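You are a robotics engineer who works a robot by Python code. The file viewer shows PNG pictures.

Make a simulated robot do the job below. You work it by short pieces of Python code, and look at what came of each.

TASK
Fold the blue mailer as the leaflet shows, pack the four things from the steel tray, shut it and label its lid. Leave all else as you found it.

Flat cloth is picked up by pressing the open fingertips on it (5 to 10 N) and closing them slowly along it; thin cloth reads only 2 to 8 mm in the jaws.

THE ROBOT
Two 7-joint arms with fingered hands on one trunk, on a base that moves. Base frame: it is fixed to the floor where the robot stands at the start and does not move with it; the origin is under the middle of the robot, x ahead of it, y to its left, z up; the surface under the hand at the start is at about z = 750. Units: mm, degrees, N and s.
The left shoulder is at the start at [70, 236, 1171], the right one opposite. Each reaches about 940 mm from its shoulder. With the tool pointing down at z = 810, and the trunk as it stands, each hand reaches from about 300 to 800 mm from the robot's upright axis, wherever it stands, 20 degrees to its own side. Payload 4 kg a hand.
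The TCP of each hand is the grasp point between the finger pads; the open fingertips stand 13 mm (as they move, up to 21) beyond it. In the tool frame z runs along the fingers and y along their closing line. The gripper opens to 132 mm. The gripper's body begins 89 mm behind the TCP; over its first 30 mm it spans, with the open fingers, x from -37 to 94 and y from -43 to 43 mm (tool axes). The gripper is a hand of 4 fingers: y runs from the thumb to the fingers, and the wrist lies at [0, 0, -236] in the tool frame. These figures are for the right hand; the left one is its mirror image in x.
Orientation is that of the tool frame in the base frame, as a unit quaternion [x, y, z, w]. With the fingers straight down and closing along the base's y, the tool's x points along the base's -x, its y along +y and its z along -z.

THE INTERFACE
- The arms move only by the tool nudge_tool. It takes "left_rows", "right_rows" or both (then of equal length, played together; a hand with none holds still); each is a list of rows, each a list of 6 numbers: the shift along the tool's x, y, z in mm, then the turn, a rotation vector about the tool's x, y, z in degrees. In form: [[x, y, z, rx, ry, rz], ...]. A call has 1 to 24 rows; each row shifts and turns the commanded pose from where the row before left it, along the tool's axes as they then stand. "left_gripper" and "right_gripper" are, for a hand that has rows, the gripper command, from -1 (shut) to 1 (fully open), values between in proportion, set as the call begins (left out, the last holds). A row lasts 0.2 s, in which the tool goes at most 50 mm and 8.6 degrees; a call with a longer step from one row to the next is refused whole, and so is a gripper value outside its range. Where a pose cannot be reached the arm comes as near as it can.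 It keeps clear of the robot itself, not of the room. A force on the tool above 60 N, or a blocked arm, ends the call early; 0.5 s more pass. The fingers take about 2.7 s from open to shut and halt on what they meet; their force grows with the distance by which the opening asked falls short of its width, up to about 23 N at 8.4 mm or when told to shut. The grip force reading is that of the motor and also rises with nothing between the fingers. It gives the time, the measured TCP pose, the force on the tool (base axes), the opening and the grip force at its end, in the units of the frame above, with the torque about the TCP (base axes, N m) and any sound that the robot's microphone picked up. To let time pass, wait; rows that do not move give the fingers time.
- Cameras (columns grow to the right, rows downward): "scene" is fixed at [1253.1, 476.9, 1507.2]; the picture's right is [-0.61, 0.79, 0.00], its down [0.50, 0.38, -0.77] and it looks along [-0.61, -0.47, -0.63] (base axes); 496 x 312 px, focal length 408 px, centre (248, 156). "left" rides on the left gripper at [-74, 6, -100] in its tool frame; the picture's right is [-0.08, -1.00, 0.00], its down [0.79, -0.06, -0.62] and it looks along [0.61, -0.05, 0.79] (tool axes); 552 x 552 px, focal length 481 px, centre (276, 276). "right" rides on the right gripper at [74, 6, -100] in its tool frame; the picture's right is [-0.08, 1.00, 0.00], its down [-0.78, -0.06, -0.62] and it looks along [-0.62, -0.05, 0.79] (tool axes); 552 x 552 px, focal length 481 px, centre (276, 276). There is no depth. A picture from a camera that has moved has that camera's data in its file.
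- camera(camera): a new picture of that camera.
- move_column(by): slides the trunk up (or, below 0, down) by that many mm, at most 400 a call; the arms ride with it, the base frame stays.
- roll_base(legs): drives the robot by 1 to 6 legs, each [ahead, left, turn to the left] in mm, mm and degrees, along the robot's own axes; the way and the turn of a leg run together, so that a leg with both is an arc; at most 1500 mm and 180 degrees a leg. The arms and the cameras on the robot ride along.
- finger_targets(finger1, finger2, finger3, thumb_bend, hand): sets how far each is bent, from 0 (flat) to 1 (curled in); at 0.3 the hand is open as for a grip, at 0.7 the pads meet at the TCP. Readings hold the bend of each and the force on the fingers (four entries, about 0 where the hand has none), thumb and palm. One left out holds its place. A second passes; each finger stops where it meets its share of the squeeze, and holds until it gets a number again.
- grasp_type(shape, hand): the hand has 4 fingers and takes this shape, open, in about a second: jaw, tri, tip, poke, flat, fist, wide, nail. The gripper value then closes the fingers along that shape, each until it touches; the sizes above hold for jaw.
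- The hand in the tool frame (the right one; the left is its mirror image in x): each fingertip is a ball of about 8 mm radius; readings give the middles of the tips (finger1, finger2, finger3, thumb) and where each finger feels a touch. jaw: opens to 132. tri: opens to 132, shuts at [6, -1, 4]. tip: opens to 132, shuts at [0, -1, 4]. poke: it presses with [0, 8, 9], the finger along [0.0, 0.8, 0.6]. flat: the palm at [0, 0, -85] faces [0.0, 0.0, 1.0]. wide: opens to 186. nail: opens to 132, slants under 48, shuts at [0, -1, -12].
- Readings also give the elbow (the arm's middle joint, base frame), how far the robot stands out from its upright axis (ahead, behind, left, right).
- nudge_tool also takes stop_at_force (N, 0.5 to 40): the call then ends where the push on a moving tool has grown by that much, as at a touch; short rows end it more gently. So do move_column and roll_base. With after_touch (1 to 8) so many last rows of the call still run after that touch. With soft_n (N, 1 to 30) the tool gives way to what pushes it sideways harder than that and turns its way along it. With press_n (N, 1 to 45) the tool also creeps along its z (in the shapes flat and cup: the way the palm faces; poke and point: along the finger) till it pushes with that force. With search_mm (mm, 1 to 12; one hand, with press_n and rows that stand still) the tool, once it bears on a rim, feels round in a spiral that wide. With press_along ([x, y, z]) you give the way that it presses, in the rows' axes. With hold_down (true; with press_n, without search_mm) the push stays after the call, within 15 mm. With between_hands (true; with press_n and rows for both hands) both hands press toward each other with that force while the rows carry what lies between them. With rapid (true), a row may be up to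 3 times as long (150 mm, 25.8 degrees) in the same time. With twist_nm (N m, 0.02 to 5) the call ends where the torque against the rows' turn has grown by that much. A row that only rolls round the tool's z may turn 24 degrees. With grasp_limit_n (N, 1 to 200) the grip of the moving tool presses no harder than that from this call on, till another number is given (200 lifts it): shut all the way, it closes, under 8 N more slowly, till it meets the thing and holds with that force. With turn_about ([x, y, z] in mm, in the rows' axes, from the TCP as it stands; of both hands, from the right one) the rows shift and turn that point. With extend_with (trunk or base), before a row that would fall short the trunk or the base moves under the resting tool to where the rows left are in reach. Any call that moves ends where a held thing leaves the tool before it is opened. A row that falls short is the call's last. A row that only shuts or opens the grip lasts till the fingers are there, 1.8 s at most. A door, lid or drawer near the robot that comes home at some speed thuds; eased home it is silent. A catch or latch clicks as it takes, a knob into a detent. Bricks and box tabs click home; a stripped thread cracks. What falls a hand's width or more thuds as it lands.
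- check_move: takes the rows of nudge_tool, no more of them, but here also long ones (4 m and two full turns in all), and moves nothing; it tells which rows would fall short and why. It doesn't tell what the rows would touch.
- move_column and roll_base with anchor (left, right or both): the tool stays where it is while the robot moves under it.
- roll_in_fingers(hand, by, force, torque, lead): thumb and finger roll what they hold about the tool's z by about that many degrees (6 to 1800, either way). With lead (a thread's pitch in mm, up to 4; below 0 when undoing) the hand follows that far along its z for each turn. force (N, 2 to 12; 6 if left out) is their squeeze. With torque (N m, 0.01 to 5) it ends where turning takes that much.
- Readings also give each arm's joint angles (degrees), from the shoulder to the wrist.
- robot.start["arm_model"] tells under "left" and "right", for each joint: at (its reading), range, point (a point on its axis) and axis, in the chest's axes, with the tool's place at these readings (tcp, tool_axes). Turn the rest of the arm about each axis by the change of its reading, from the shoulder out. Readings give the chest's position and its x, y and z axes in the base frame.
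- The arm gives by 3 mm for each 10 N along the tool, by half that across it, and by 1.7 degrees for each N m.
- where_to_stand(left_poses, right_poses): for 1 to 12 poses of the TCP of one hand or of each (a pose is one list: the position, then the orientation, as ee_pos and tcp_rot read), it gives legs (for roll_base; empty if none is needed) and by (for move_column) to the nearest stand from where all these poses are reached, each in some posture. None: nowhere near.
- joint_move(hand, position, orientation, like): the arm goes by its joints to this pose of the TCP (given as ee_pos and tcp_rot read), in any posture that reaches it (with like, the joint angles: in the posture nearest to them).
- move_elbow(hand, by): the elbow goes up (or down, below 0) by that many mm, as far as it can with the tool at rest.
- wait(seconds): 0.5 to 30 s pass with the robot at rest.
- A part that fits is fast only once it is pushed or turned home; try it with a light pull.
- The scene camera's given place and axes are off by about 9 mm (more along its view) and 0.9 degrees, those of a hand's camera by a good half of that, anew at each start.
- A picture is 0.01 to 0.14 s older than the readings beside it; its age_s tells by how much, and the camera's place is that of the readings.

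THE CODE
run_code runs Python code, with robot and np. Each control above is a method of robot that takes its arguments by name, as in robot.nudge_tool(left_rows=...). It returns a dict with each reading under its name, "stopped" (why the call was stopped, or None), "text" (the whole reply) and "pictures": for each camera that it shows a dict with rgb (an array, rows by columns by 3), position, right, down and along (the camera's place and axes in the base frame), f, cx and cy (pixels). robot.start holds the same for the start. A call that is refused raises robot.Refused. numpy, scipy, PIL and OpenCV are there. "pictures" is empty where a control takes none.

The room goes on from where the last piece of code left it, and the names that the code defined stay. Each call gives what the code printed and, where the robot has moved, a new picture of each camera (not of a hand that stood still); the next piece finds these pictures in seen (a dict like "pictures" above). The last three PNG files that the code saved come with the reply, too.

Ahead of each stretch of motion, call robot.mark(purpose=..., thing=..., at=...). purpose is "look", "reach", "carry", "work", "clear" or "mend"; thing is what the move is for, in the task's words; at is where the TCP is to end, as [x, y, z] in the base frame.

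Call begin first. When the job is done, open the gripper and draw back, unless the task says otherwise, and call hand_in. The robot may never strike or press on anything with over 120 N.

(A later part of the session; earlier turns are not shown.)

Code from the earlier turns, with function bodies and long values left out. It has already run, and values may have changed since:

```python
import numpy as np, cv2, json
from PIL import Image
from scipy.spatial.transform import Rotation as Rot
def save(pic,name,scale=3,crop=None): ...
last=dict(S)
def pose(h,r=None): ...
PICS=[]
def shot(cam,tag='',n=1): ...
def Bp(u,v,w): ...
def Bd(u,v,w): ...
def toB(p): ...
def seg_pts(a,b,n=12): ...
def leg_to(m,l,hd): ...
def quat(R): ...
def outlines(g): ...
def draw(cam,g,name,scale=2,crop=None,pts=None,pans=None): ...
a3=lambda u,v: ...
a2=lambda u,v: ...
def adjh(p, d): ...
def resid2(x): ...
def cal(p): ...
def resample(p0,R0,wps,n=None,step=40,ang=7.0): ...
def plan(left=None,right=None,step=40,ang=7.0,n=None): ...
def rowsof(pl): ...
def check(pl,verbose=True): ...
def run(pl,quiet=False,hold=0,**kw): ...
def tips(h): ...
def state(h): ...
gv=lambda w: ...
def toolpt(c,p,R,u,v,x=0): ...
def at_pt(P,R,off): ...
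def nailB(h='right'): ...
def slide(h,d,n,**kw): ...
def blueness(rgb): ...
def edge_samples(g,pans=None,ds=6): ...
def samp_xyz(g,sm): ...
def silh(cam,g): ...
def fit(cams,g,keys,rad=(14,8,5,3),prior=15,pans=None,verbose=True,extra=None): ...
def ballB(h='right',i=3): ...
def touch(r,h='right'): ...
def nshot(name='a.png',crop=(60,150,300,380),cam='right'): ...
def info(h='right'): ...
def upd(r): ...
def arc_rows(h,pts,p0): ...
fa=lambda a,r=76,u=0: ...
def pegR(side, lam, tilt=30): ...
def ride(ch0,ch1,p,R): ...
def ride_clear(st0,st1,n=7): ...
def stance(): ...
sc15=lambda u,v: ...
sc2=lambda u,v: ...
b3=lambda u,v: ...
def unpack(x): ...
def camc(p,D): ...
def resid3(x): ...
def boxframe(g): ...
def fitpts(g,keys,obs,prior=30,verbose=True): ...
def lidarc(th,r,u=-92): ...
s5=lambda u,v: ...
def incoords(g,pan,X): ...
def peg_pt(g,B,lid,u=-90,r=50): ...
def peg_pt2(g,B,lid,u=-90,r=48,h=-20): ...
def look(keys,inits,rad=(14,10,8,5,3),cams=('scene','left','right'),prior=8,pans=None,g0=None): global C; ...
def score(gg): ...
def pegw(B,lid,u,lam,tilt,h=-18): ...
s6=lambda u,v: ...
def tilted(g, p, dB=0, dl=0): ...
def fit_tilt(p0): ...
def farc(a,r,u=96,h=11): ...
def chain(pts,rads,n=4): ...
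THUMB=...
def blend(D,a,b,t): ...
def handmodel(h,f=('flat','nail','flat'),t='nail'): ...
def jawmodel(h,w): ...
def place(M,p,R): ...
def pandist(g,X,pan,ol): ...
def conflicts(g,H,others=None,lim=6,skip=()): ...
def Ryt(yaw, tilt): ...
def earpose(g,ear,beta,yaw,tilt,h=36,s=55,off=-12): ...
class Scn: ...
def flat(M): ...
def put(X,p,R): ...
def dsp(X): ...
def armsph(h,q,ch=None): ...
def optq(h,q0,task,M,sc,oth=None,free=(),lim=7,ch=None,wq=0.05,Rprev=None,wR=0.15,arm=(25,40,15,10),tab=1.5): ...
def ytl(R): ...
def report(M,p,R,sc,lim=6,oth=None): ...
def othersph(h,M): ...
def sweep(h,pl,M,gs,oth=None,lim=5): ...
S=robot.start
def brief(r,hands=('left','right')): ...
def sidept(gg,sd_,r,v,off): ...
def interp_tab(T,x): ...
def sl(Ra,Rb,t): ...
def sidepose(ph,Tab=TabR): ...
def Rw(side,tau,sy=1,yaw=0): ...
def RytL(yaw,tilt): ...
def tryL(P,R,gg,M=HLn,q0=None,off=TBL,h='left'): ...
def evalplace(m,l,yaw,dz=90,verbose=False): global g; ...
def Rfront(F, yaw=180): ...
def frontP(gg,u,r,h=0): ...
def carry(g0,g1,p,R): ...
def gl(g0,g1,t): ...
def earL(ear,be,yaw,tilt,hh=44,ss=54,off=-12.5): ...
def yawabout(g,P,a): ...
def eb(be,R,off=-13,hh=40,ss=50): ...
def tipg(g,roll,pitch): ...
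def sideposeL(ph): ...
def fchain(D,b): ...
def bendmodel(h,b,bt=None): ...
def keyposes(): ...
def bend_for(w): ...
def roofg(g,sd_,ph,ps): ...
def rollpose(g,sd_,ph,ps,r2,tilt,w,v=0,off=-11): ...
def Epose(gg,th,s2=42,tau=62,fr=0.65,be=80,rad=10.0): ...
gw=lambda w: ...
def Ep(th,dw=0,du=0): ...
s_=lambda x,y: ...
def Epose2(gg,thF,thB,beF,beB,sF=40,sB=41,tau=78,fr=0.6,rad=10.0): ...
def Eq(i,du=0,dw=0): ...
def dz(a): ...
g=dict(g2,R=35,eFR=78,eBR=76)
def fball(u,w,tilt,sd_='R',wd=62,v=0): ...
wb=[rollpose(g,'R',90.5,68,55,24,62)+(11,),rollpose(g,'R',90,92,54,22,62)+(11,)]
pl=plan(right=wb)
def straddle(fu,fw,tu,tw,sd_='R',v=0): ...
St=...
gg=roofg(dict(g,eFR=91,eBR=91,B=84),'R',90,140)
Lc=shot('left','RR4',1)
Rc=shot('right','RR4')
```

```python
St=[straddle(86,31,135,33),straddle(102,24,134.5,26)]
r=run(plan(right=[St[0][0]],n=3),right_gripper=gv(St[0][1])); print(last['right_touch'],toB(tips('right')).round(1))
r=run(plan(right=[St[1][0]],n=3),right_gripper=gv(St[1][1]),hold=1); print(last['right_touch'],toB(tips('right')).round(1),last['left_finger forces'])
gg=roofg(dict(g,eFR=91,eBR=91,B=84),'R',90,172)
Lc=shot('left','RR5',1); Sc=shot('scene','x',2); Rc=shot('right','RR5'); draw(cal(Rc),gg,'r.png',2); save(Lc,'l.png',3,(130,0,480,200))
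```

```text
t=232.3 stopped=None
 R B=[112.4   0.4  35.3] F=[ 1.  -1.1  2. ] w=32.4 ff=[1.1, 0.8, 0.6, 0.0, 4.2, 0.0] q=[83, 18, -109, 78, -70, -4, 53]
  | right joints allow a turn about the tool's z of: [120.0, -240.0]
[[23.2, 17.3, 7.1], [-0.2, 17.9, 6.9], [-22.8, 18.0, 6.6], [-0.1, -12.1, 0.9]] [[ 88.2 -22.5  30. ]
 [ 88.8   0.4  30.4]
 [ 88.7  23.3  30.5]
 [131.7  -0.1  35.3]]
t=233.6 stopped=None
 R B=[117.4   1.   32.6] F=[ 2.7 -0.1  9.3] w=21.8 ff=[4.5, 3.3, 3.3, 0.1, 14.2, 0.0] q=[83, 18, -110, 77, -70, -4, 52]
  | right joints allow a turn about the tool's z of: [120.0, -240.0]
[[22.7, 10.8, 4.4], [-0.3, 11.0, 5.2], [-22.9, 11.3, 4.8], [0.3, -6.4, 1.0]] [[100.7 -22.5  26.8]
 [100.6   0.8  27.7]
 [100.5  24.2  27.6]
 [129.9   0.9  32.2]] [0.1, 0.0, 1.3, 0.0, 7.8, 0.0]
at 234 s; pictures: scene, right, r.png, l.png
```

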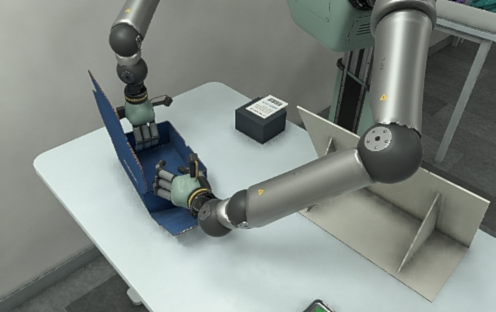

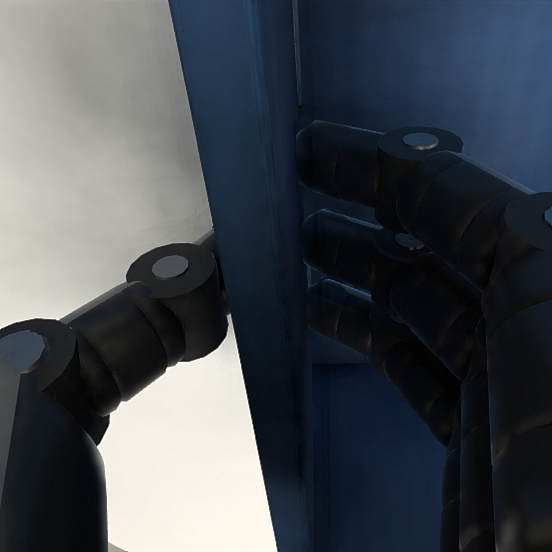

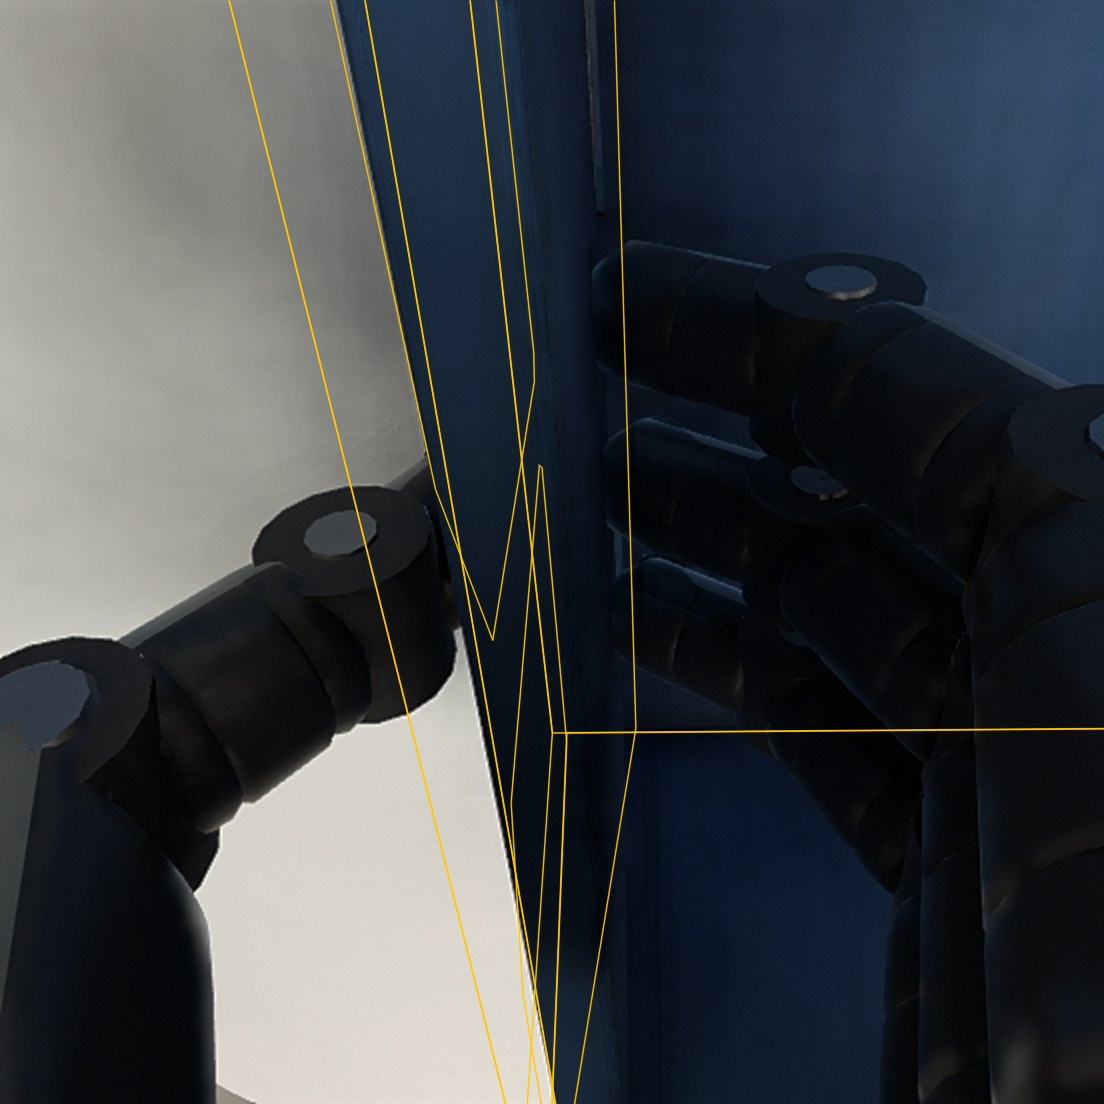

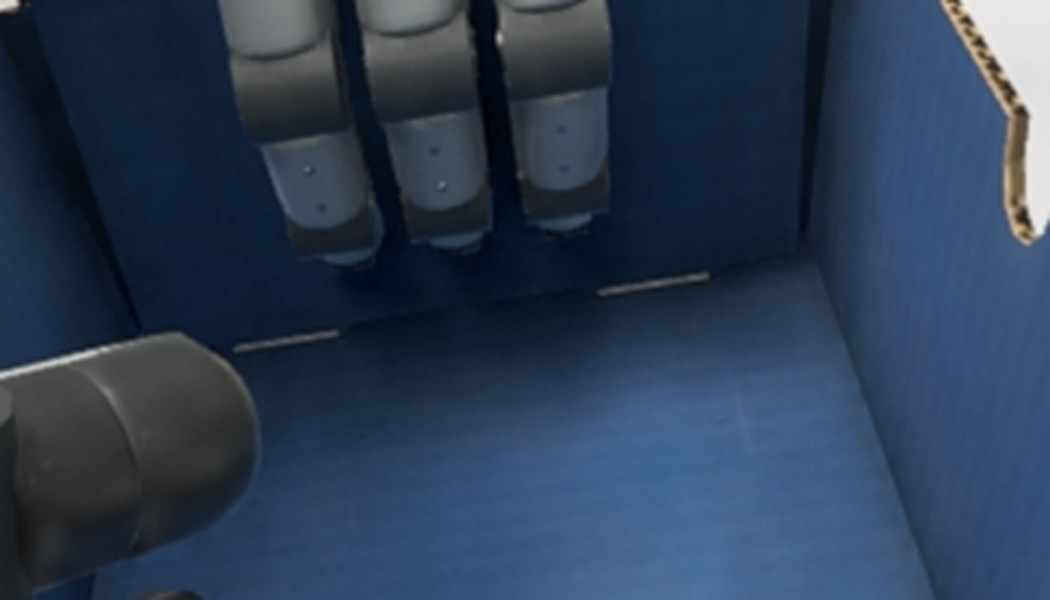

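```python
r=slide('right',(0.5,0,3.5),2,right_gripper=-1); brief(r,['right'])
r=upd(robot.nudge_tool(right_rows=[[0.]*6]*3)); brief(r,['right']); print(last['right_touch'],toB(tips('right')).round(1),last['left_finger forces'])
Lc=shot('left','RR6',1); Rc=shot('right','RR6'); save(Rc,'r.png',2); save(Lc,'l.png',3,(130,0,480,200))
```

```text
t=234.9 stopped=None
 R B=[117.9   0.6  32.8] F=[ 3.2  1.  -0.5] w=13.8 ff=[5.4, 3.7, 4.7, 0.1, 15.8, 0.0] q=[83, 18, -110, 78, -70, -4, 52]
  | right joints allow a turn about the tool's z of: [120.0, -240.0]
t=235.6 stopped=None
 R B=[117.8   0.7  33.1] F=[ 2.5 -0.1 -0.5] w=13.3 ff=[5.4, 3.6, 4.6, 0.1, 16.0, 0.0] q=[83, 18, -110, 77, -70, -4, 52]
  | left_mean force: [0.89, 0.43, 8.14]
  | right_mean force: [-0.7, -2.38, 0.05]
  | right joints allow a turn about the tool's z of: [120.0, -240.0]
[[23.2, 7.0, 4.3], [0.6, 7.1, 4.2], [-23.5, 5.7, 4.0], [-0.1, -2.2, 0.0]] [[105.2 -22.1  28.1]
 [104.9   0.1  28.5]
 [105.   23.8  28.2]
 [126.6   1.   32.6]] [0.0, 0.0, 1.4, 0.1, 6.7, 0.0]
at 236 s; pictures: scene, right, r.png, l.png
```

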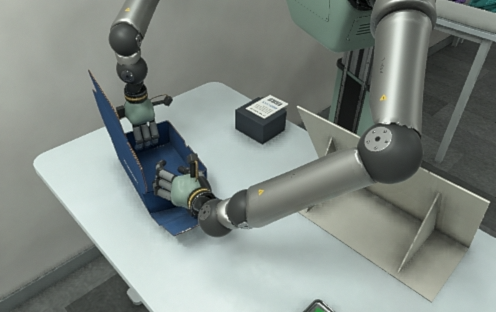

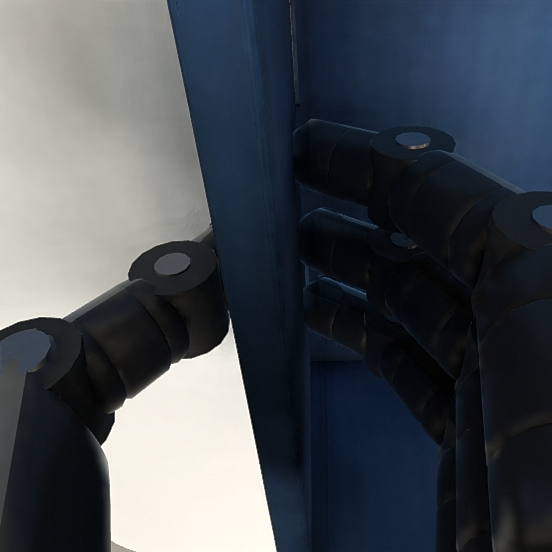

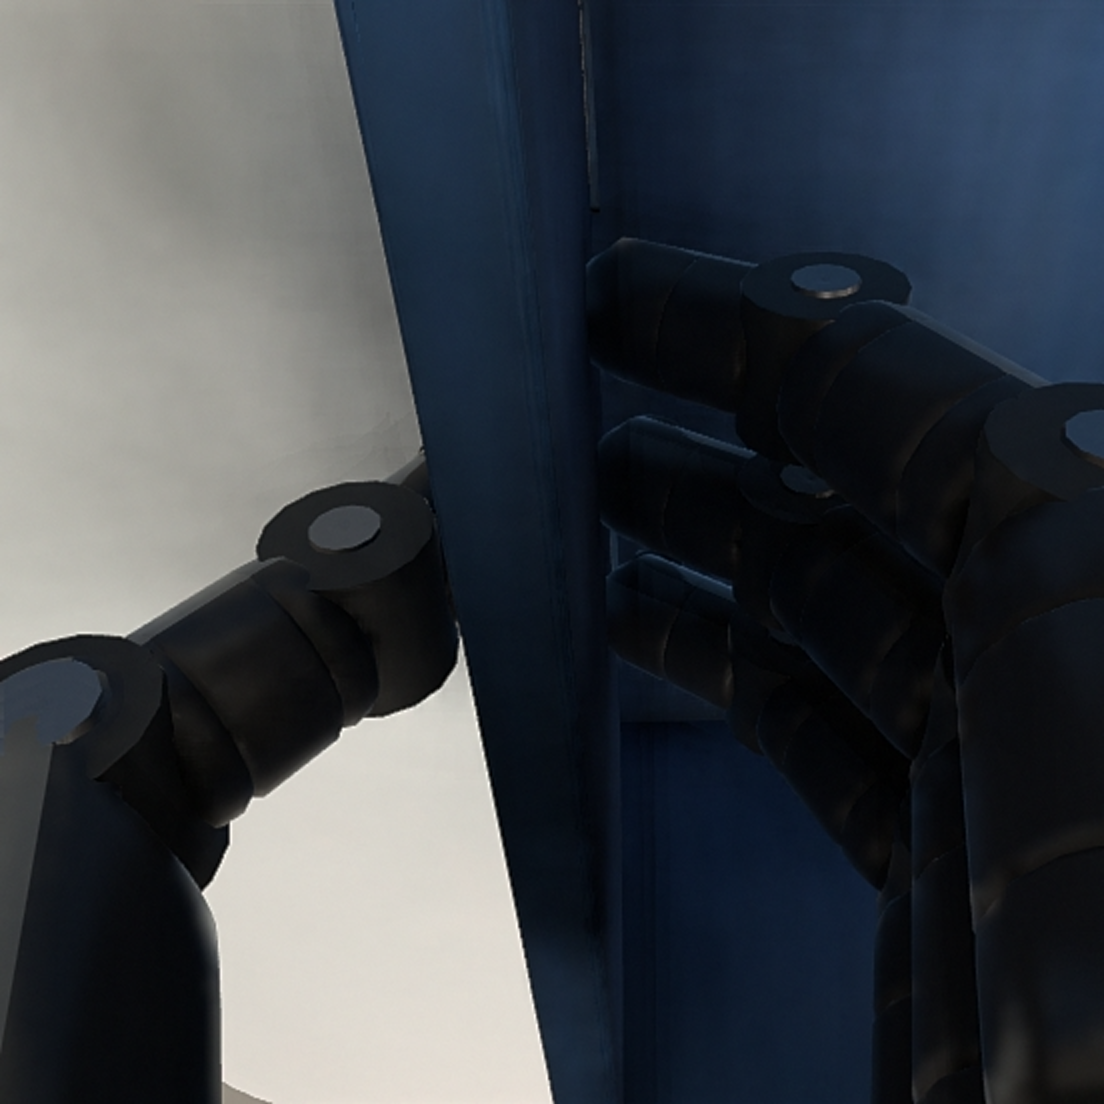

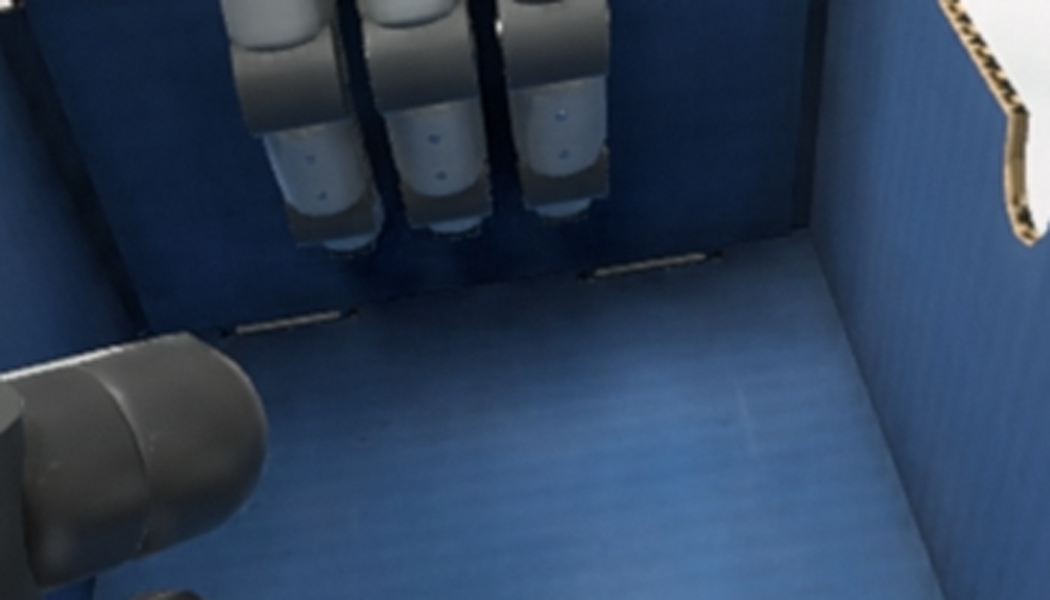

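```python
print([k for k in S.keys() if 'left' not in k and 'right' not in k])
p,R=pose('right'); th=tips('right')[3]; Rr=Rot.from_rotvec(Bd(0,-1,0)*np.radians(6)).as_matrix()
pn=th+Rr@(p-th); print(toB(pn),toB(th+Rr@(tips('right')[1]-th)))
r=run(plan(right=[(pn+Bd(0,0,-2.5),Rr@R)],n=3),hold=2); print(last['right_touch'],toB(tips('right')).round(1))
print([l for l in r['text'].split('\n') if not l.startswith(('left','right'))])
Lc=shot('left','RR7',1); save(Lc,'l.png',3,(130,0,480,200))
```

```text
['stopped', 'text', 'clock', 'robot x, y, heading', 'stands out', 'chest position', 'chest axes', 'pictures', 'arm_model']
[117.8   0.7  32.2] [105.5   0.1  26.3]
t=236.9 stopped=None
 R B=[116.8  -0.5  33. ] F=[1.  1.4 6.5] w=12.2 ff=[6.6, 4.8, 5.2, 0.0, 18.3, 0.0] q=[83, 13, -111, 75, -74, -6, 55]
  | left_mean force: [0.72, -0.12, 7.96]
  | right_mean force: [-0.46, -1.64, 6.19]
  | right joints allow a turn about the tool's z of: [120.0, -240.0]
[[23.5, 7.4, 6.0], [0.2, 6.5, 4.8], [-23.4, 6.8, 5.2], [0.2, -3.3, 0.7]] [[105.7 -24.   27.1]
 [104.5  -1.1  27.1]
 [104.5  22.6  26.8]
 [126.8  -0.3  33.5]]
['clock: 236.9', 'trunk travel left (down, up): [-739.0, 201.0]', 'robot x, y, heading: [248.9, 71.0, -29.8]', 'stands out: [616.0, 288.0, 561.0, 366.0]', 'chest position: [251.5, 68.4, 1262.1]', 'chest axes: [[0.868, -0.4966, -0.0028], [0.4966, 0.868, -0.0007], [0.0028, -0.0008, 1.0]]']
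at 237 s; pictures: scene, right, l.png
```

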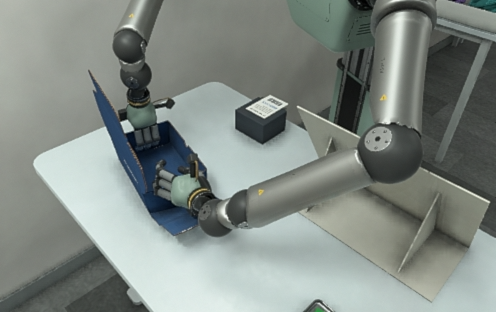

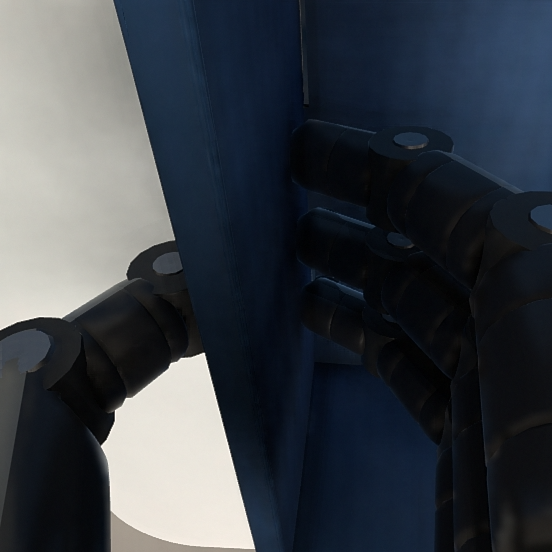

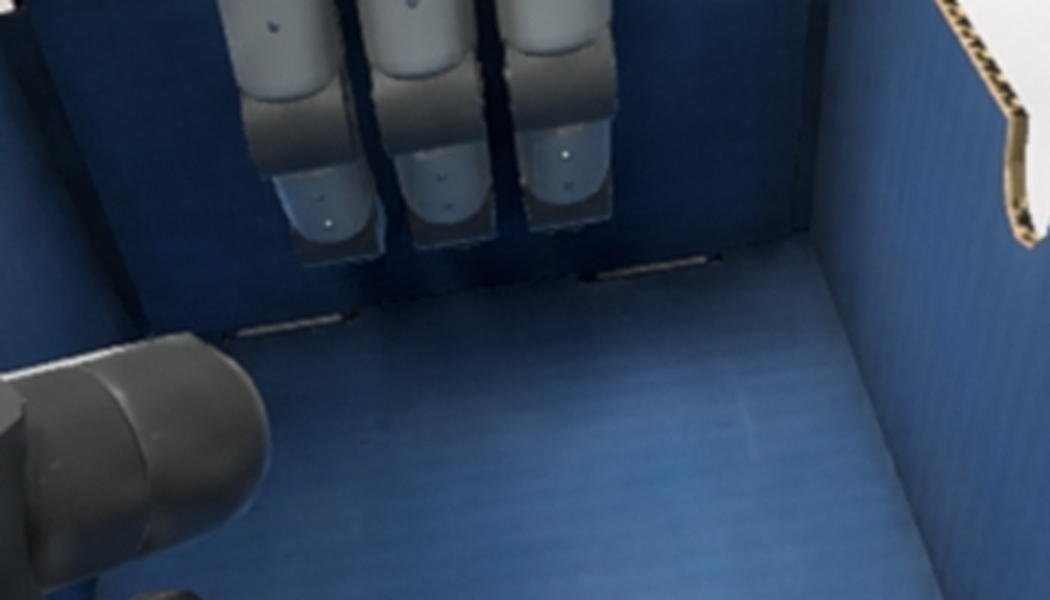

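```python
def zoom(pic,name,crop,scale,gain=1.0,gam=0.6):
    im=pic['rgb'][crop[1]:crop[3],crop[0]:crop[2]].astype(float)/255
    im=np.clip(im*gain,0,1)**gam*255
    Image.fromarray(cv2.resize(im.astype(np.uint8),None,fx=scale,fy=scale,interpolation=cv2.INTER_CUBIC)).save(name)
Lc=shot('left','RR7',6); Rc=shot('right','RR7',6)
zoom(Lc,'l.png',(180,55,420,130),6,2.0); zoom(Rc,'r.png',(100,0,400,552),2.5,2.5)
print(last['right_fingertips'])
```

```text
[[23.4, 12.1, 3.9], [0.5, 13.1, 3.8], [-23.2, 12.9, 4.2], [-0.1, -10.0, 1.2]]
at 237 s; pictures: l.png, r.png
```

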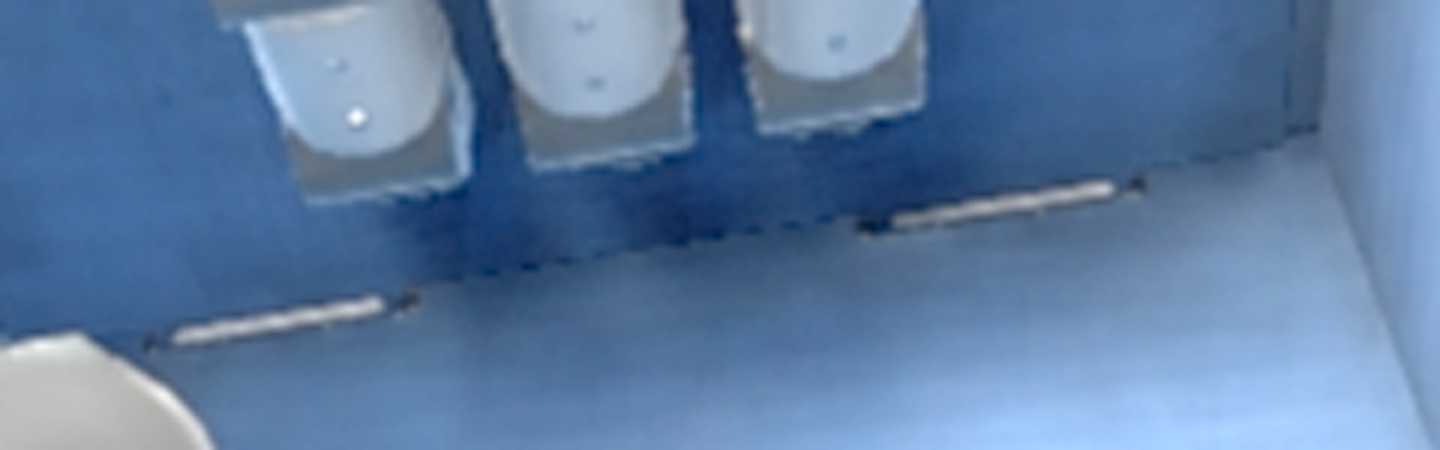

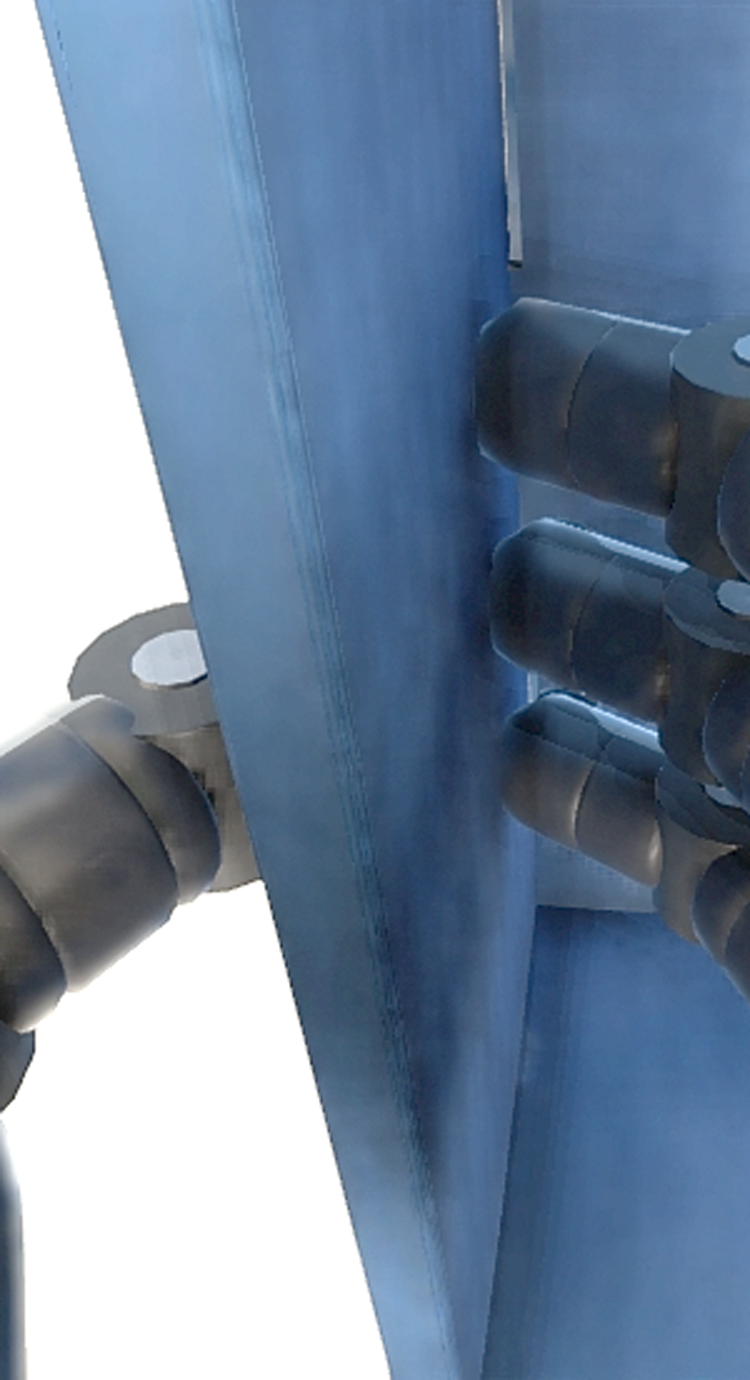

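```python
for k,v in last.items():
    if k not in S: print(repr(k),str(v)[:200])
print(r['text'][:400])
```

```text
"left joints allow a turn about the tool's z of" [330.0, -90.0]
"right joints allow a turn about the tool's z of" [120.0, -240.0]
'left_mean force' [0.72, -0.12, 7.96]
'left_still pressing with' 32
'left_touch' [None, None, [31.3, 48.6, -27.9], [9.6, -43.6, -26.5]]
'right_mean force' [-0.46, -1.64, 6.19]
'stopped in row 5 (right hand)' the force on the tool changed by as much as was asked; the commanded pose now lies on the row's line, as far along as the tool got
'right_touch' [[23.5, 7.4, 6.0], [0.2, 6.5, 4.8], [-23.4, 6.8, 5.2], [0.2, -3.3, 0.7]]
'right_still pressing with' 7
'stopped in row 6 (right hand)' the force on the tool changed by as much as was asked; the commanded pose now lies on the row's line, as far along as the tool got
'stopped in row 4 (left hand)' the force on the tool changed by as much as was asked; the commanded pose now lies on the row's line, as far along as the tool got
clock: 236.9
left_ee_pos: [755.5, -104.3, 839.5]
left_tcp_rot: [0.69, 0.358, -0.472, 0.415]
left_contact_force: [0.4, 0.0, 7.6]
left_mean force: [0.72, -0.12, 7.96]
left_wrist_torque: [0.32, 0.11, -0.02]
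left_grip_width: 34.6
left_grasp_force: 1.5
left_shape: wide
left_bend: [0.61, 0.6, 0.54, 0.61]
left_finger forces: [0.0, 0.1, 1.4, 0.0, 7.0, 0.0]
left_fingertips: [[-22.5, 24.1, 5.4], [0.1, 23.7,
at 237 s; pictures: none, as the robot has not moved
```

```python
LOG=[]
def upd(r):
    for h in('left','right'):
        if h+'_ee_pos' in r: last[h+'_touch']=None
    for k,v in r.items():
        if k not in('pictures','text'): last[k]=v
    LOG.append(r['text'])
    for ln in r['text'].split('\n'):
        if any(w in ln.lower() for w in('click','sound','thud','crack','heard','microphone')): print('  ***',ln)
    return r
r=upd(robot.nudge_tool(right_rows=[[0.]*6]*6,press_n=25,press_along=(pose('right')[1].T@[0,0,-1]).tolist())); brief(r,['right']); print(last['right_touch'],toB(tips('right')).round(1))
Lc=shot('left','RR8',4); zoom(Lc,'l.png',(180,55,420,130),6,2.0)
```

```text
t=238.2 stopped=None
 R B=[116.9   1.   30. ] F=[ 1.  -1.3 23.4] w=12.5 ff=[7.2, 7.2, 6.6, 0.0, 23.0, 0.0] q=[83, 13, -111, 74, -74, -6, 55]
  | left_mean force: [1.89, -0.94, 7.12]
  | right_mean force: [-2.36, -1.52, 19.7]
  | right joints allow a turn about the tool's z of: [120.0, -240.0]
[[23.2, 5.8, 4.3], [-0.4, 6.3, 3.7], [-22.8, 5.8, 4.0], [0.2, -4.6, 0.8]] [[105.4 -22.2  24.4]
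 [105.2   0.5  24.6]
 [105.4  24.3  25.3]
 [127.4   1.9  30.1]]
at 238 s; pictures: scene, l.png
```

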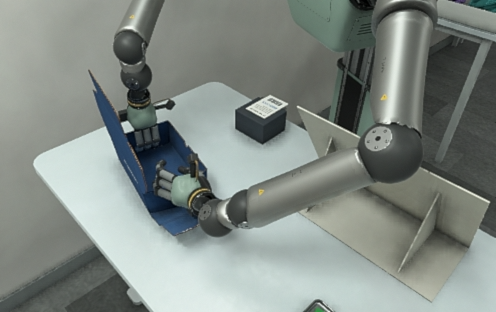

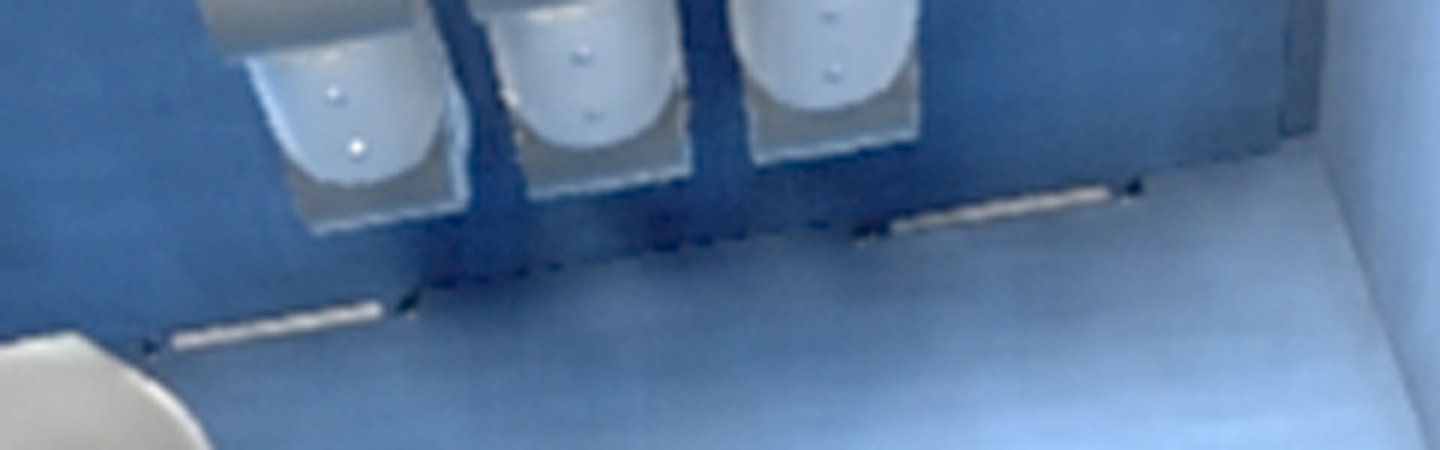

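```python
E0=[p for p in PICS if p['tag']=='E0'][0]; zoom(E0,'a.png',(130,360,440,420),4.5,1.0,0.8)
T1=[p for p in PICS if p['tag']=='side50'][0]; zoom(T1,'b.png',(60,220,200,480),4,1.5,0.7)
Rc=shot('right','RR8',6); zoom(Rc,'r.png',(250,0,350,140),8,3.0,0.6)
```

```text
at 238 s; pictures: a.png, b.png, r.png
```

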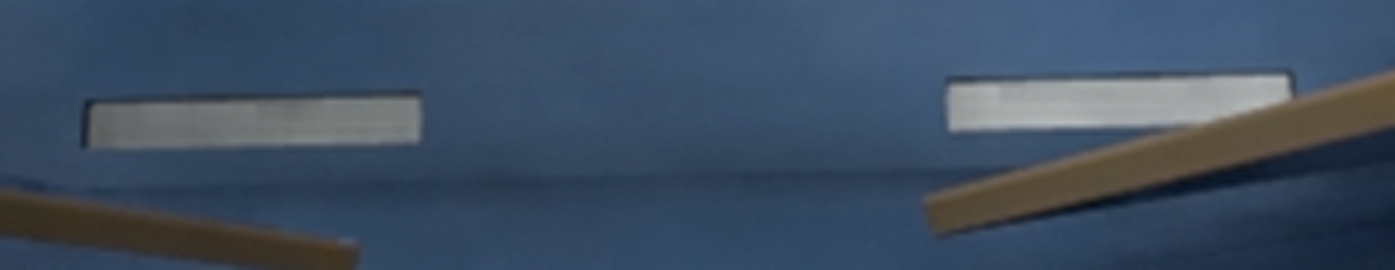

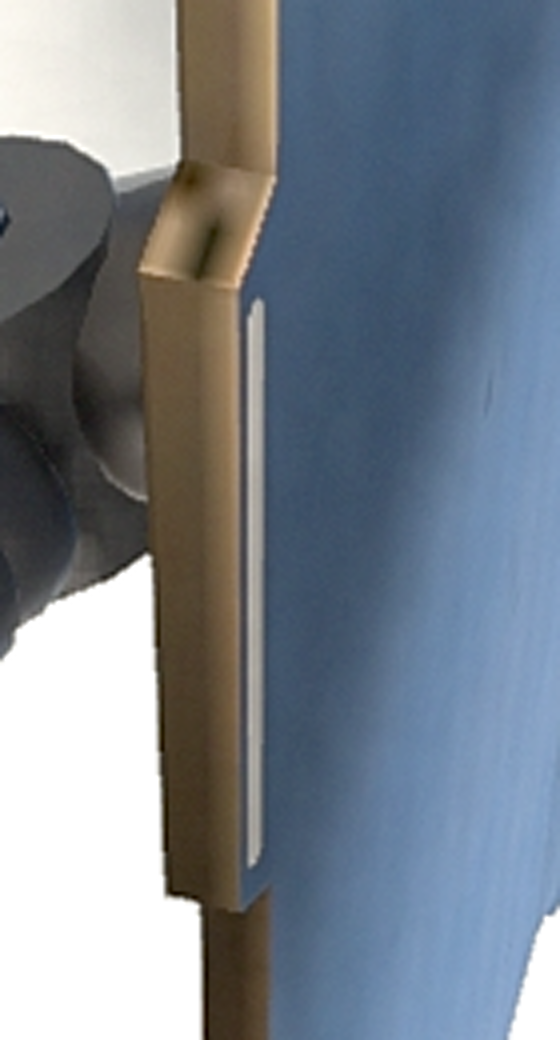

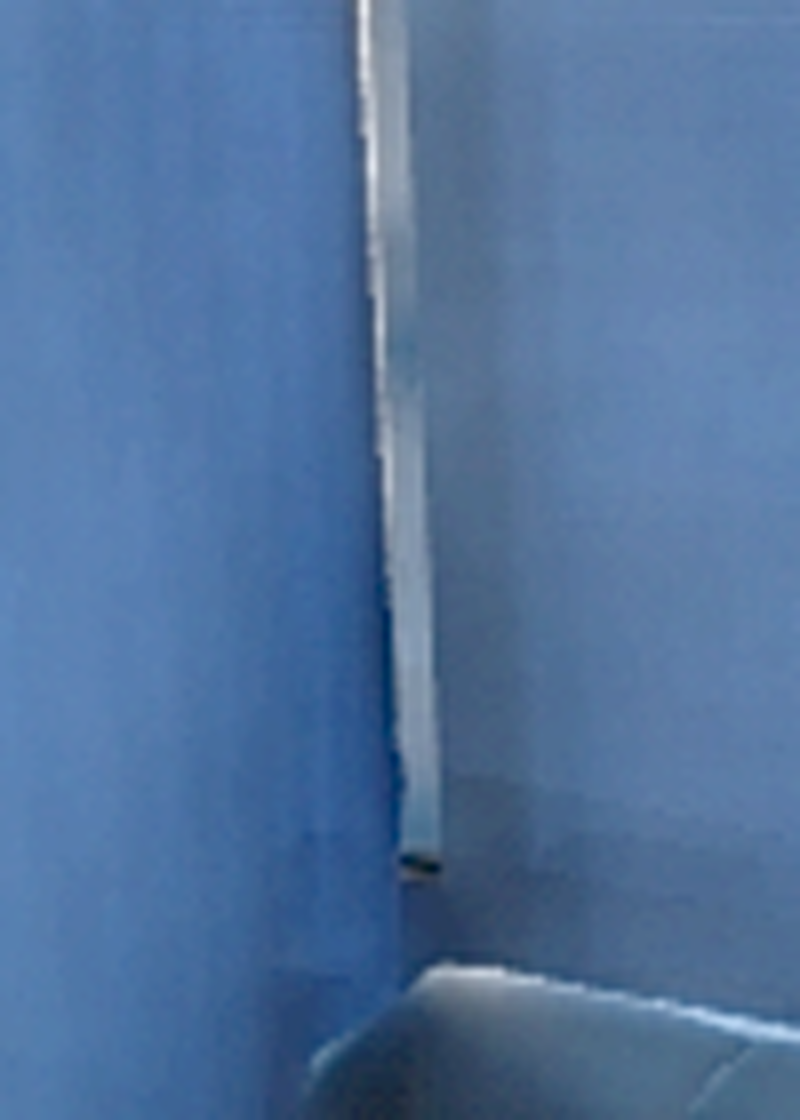

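```python
p,R=pose('left'); ctw=p+R@np.array([9.6,-43.6,-26.5]); cfw=p+R@np.array([31.3,48.6,-27.9]); print(toB(ctw),toB(cfw))
Rr=Rot.from_rotvec(Bd(-1,0,0)*np.radians(3.5)).as_matrix(); pn=ctw+Rr@(p-ctw); print(toB(ctw+Rr@(cfw-ctw)))
robot.mark(purpose='work',thing='back left ear of the mailer (bring the back wall upright)',at=pn.tolist())
r=run(plan(left=[(pn,Rr@R)],n=4),hold=2,left_gripper=gw(20)); brief(r,['right']); print(last['left_touch'],last['left_fingertips'])
Lc=shot('left','RR9',4); Sc=shot('scene','x',2); zoom(Lc,'l.png',(180,45,420,130),6,2.0)
d=Bd(-5,0,0); gs=dict(g,x=g['x']+d[0],y=g['y']+d[1]); gg=roofg(dict(gs,eFR=91,eBR=91,B=88),'R',90,180); draw(cal(Lc),gg,'a.png',2); draw(cal(Sc),gg,'s.png',6,(30,40,230,240))
```

```text
[-135.2  -44.8   74. ] [-137.9   49.9   75.6]
[-137.9   49.8   69.8]
t=239.4 stopped=stopped in row 4 (left hand): the held thing left the tool; the commanded pose is now the measured one
 L B=[-104.6   -1.1   87.6] F=[0.5 1.6 3.1] w=18.7 ff=[0.1, 0.0, 2.6, 0.0, 0.1, 0.0] q=[51, 52, -92, 83, -4, 44, 124]
  | left joints allow a turn about the tool's z of: [330.0, -90.0]
  | stopped in row 4 (left hand): the held thing left the tool; the commanded pose is now the measured one
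t=239.4 stopped=stopped in row 4 (left hand): the held thing left the tool; the commanded pose is now the measured one
 R B=[115.3   2.2  31.4] F=[ 1.9 -1.   3.6] w=12.1 ff=[5.6, 5.6, 5.1, 0.1, 18.1, 0.0] q=[83, 13, -111, 75, -74, -6, 55]
  | left joints allow a turn about the tool's z of: [330.0, -90.0]
  | stopped in row 4 (left hand): the held thing left the tool; the commanded pose is now the measured one
[None, None, [29.6, 39.6, -30.9], None] [[-23.6, 18.5, 5.1], [0.5, 16.5, 4.8], [23.5, 15.6, 7.1], [0.1, -19.1, 2.3]]
at 239 s; pictures: scene, left, l.png, a.png, s.png
```

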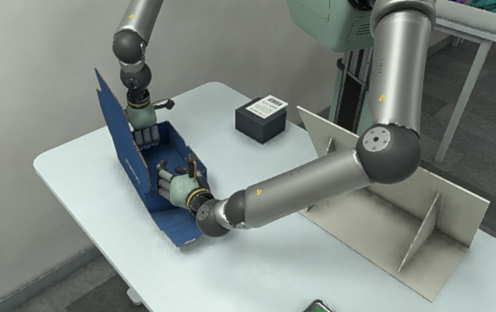

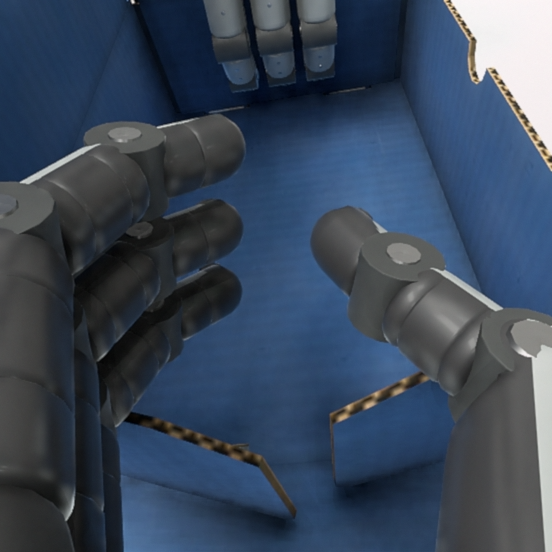

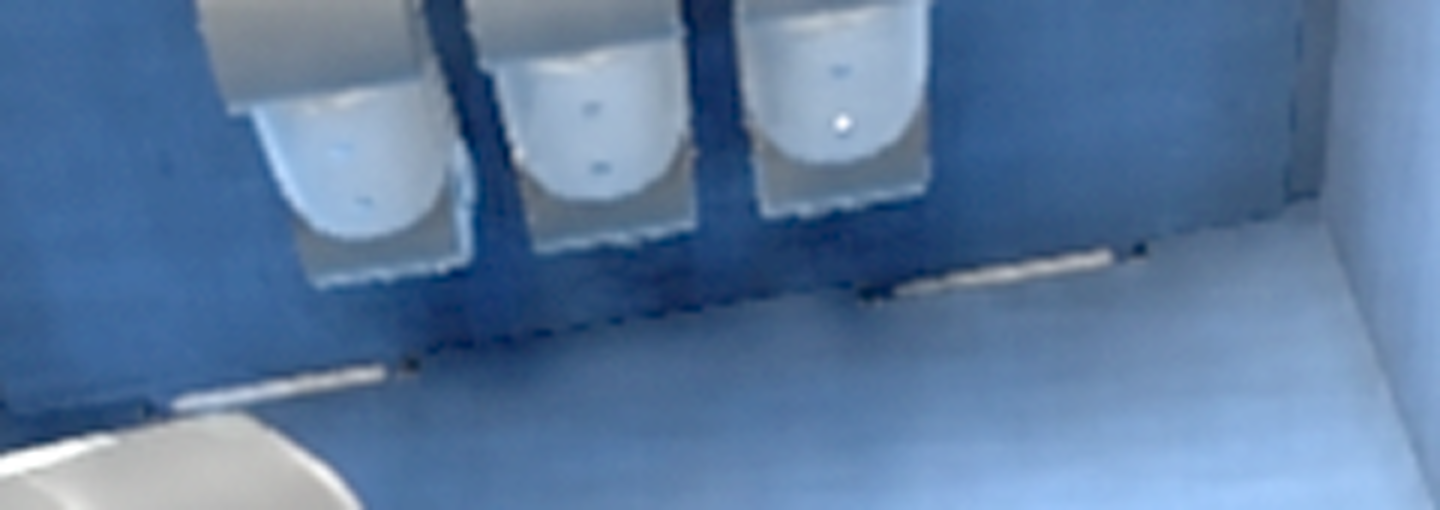

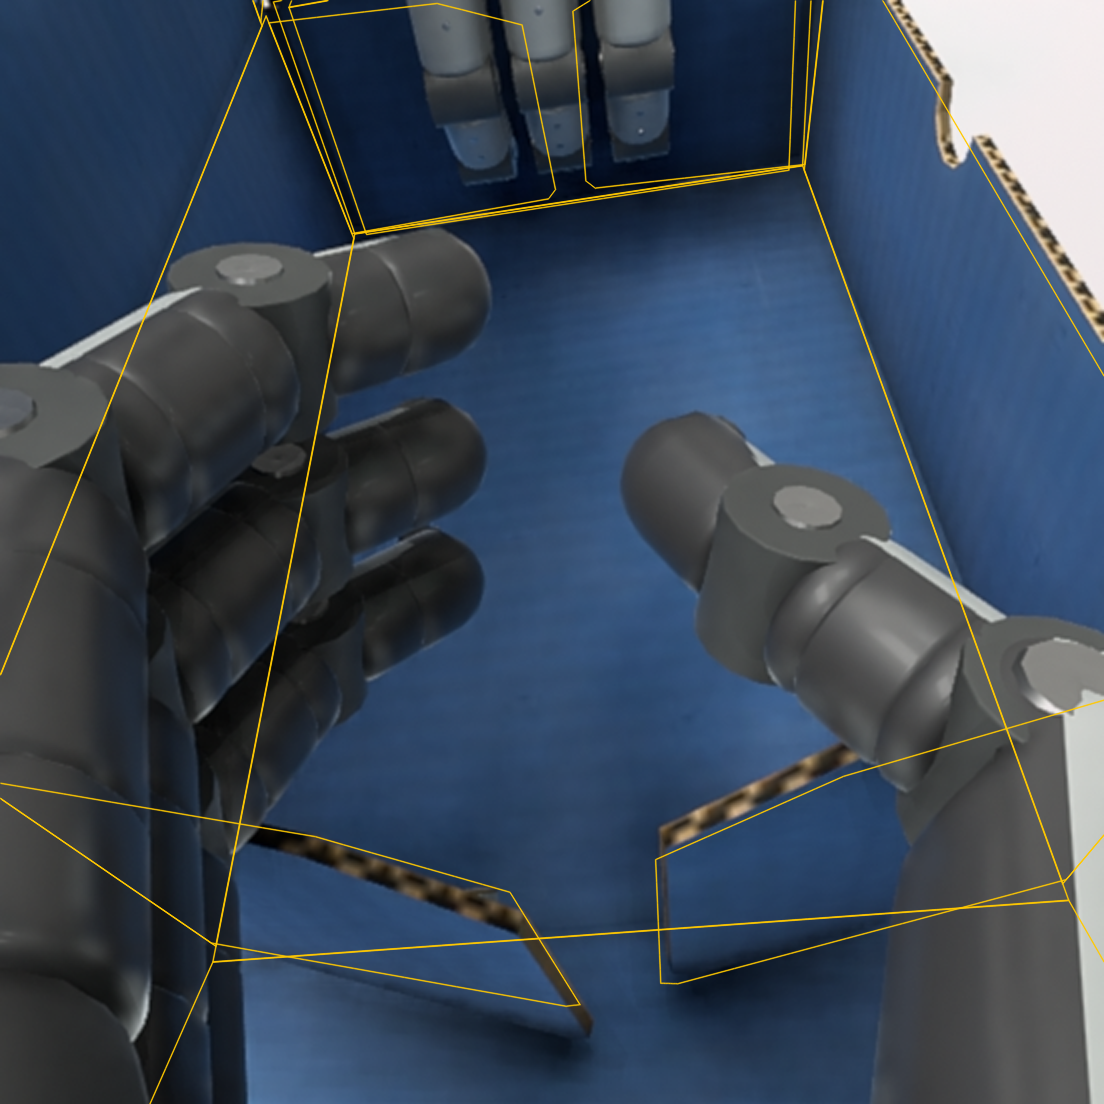

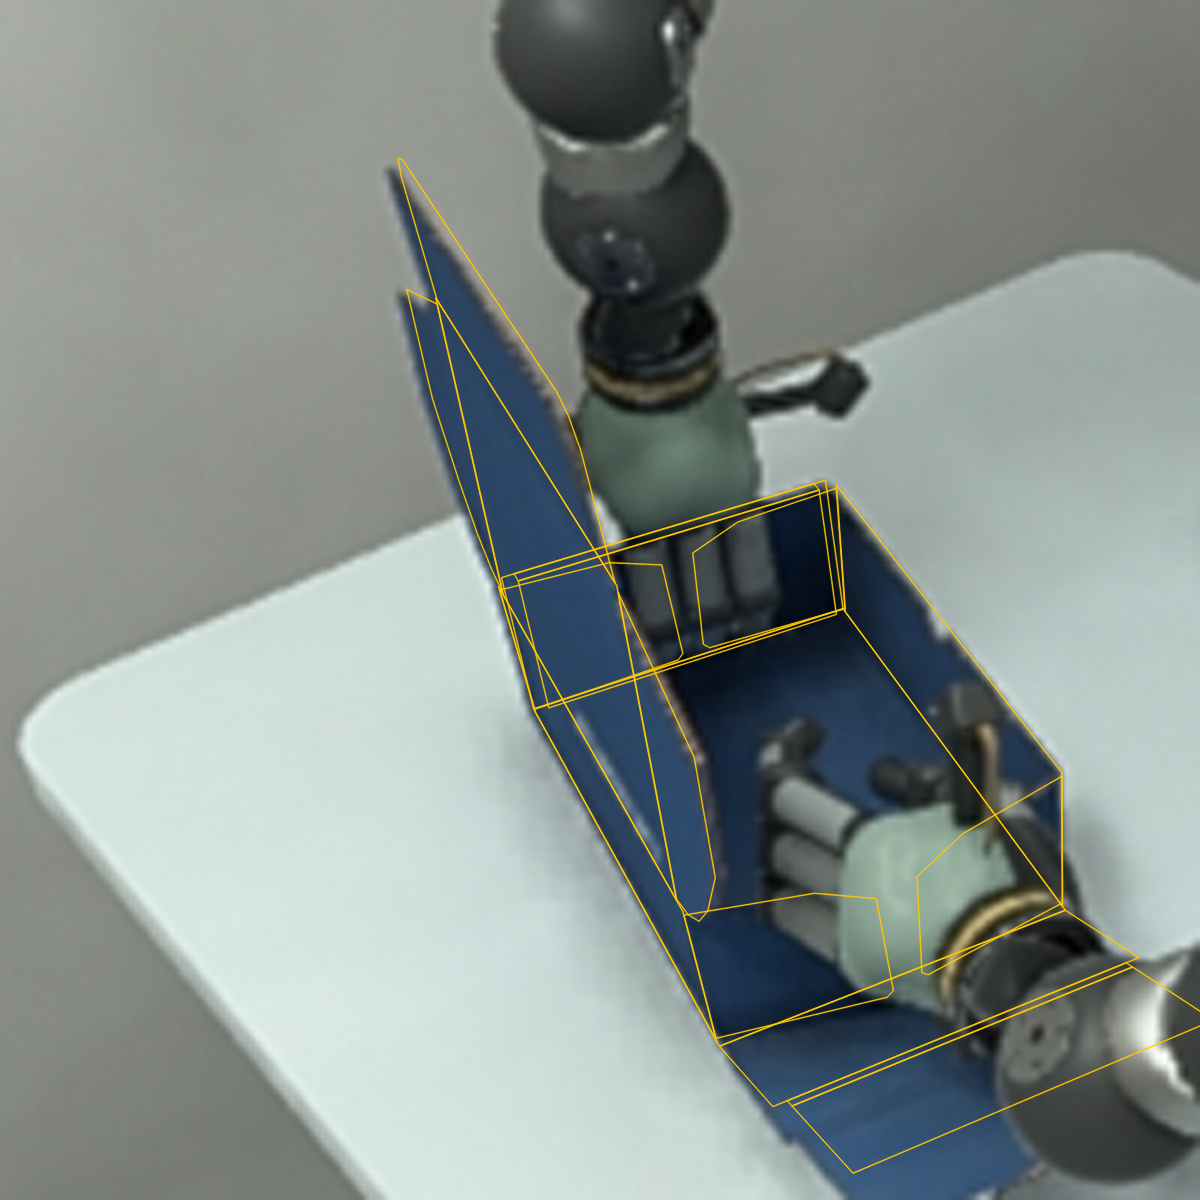

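```python
robot.mark(purpose='work',thing='right inner wall of the mailer (press its tabs home)',at=pose('right')[0].tolist())
r=upd(robot.nudge_tool(right_rows=[[0.]*6]*7,press_n=32,press_along=(pose('right')[1].T@[0,0,-1]).tolist())); brief(r); print(last['right_touch'],toB(tips('right')).round(1),last['right_wrist_torque'])
Lc=shot('left','RR10',4); zoom(Lc,'l.png',(180,45,420,130),6,2.0)
```

```text
*** heard: click, click
t=241.3 stopped=None
 L B=[-106.    -3.2   86.9] F=[ 1.2 -1.1  3.1] w=21.1 ff=[0.0, 0.0, 3.0, 0.0, 0.7, 0.0] q=[51, 51, -92, 83, -4, 45, 124]
 R B=[115.6   2.7  20.2] F=[ 3.  -3.  23.3] w=12.6 ff=[7.0, 6.8, 6.3, 0.0, 22.9, 0.0] q=[82, 12, -112, 72, -72, -7, 54]
  | left_mean force: [-0.48, -0.3, 3.13]
  | right_mean force: [-3.19, -1.18, 20.9]
  | right joints allow a turn about the tool's z of: [120.0, -240.0]
  | heard: click, click
[[23.0, 6.2, 3.7], [0.5, 6.4, 4.0], [-23.3, 6.2, 4.0], [-0.8, -3.7, 1.6]] [[106.2 -19.9  14.8]
 [105.6   2.7  15.3]
 [105.2  26.2  15.8]
 [126.8   3.1  19.9]] [0.09, -0.01, 0.02]
at 241 s; pictures: scene, right, l.png
```

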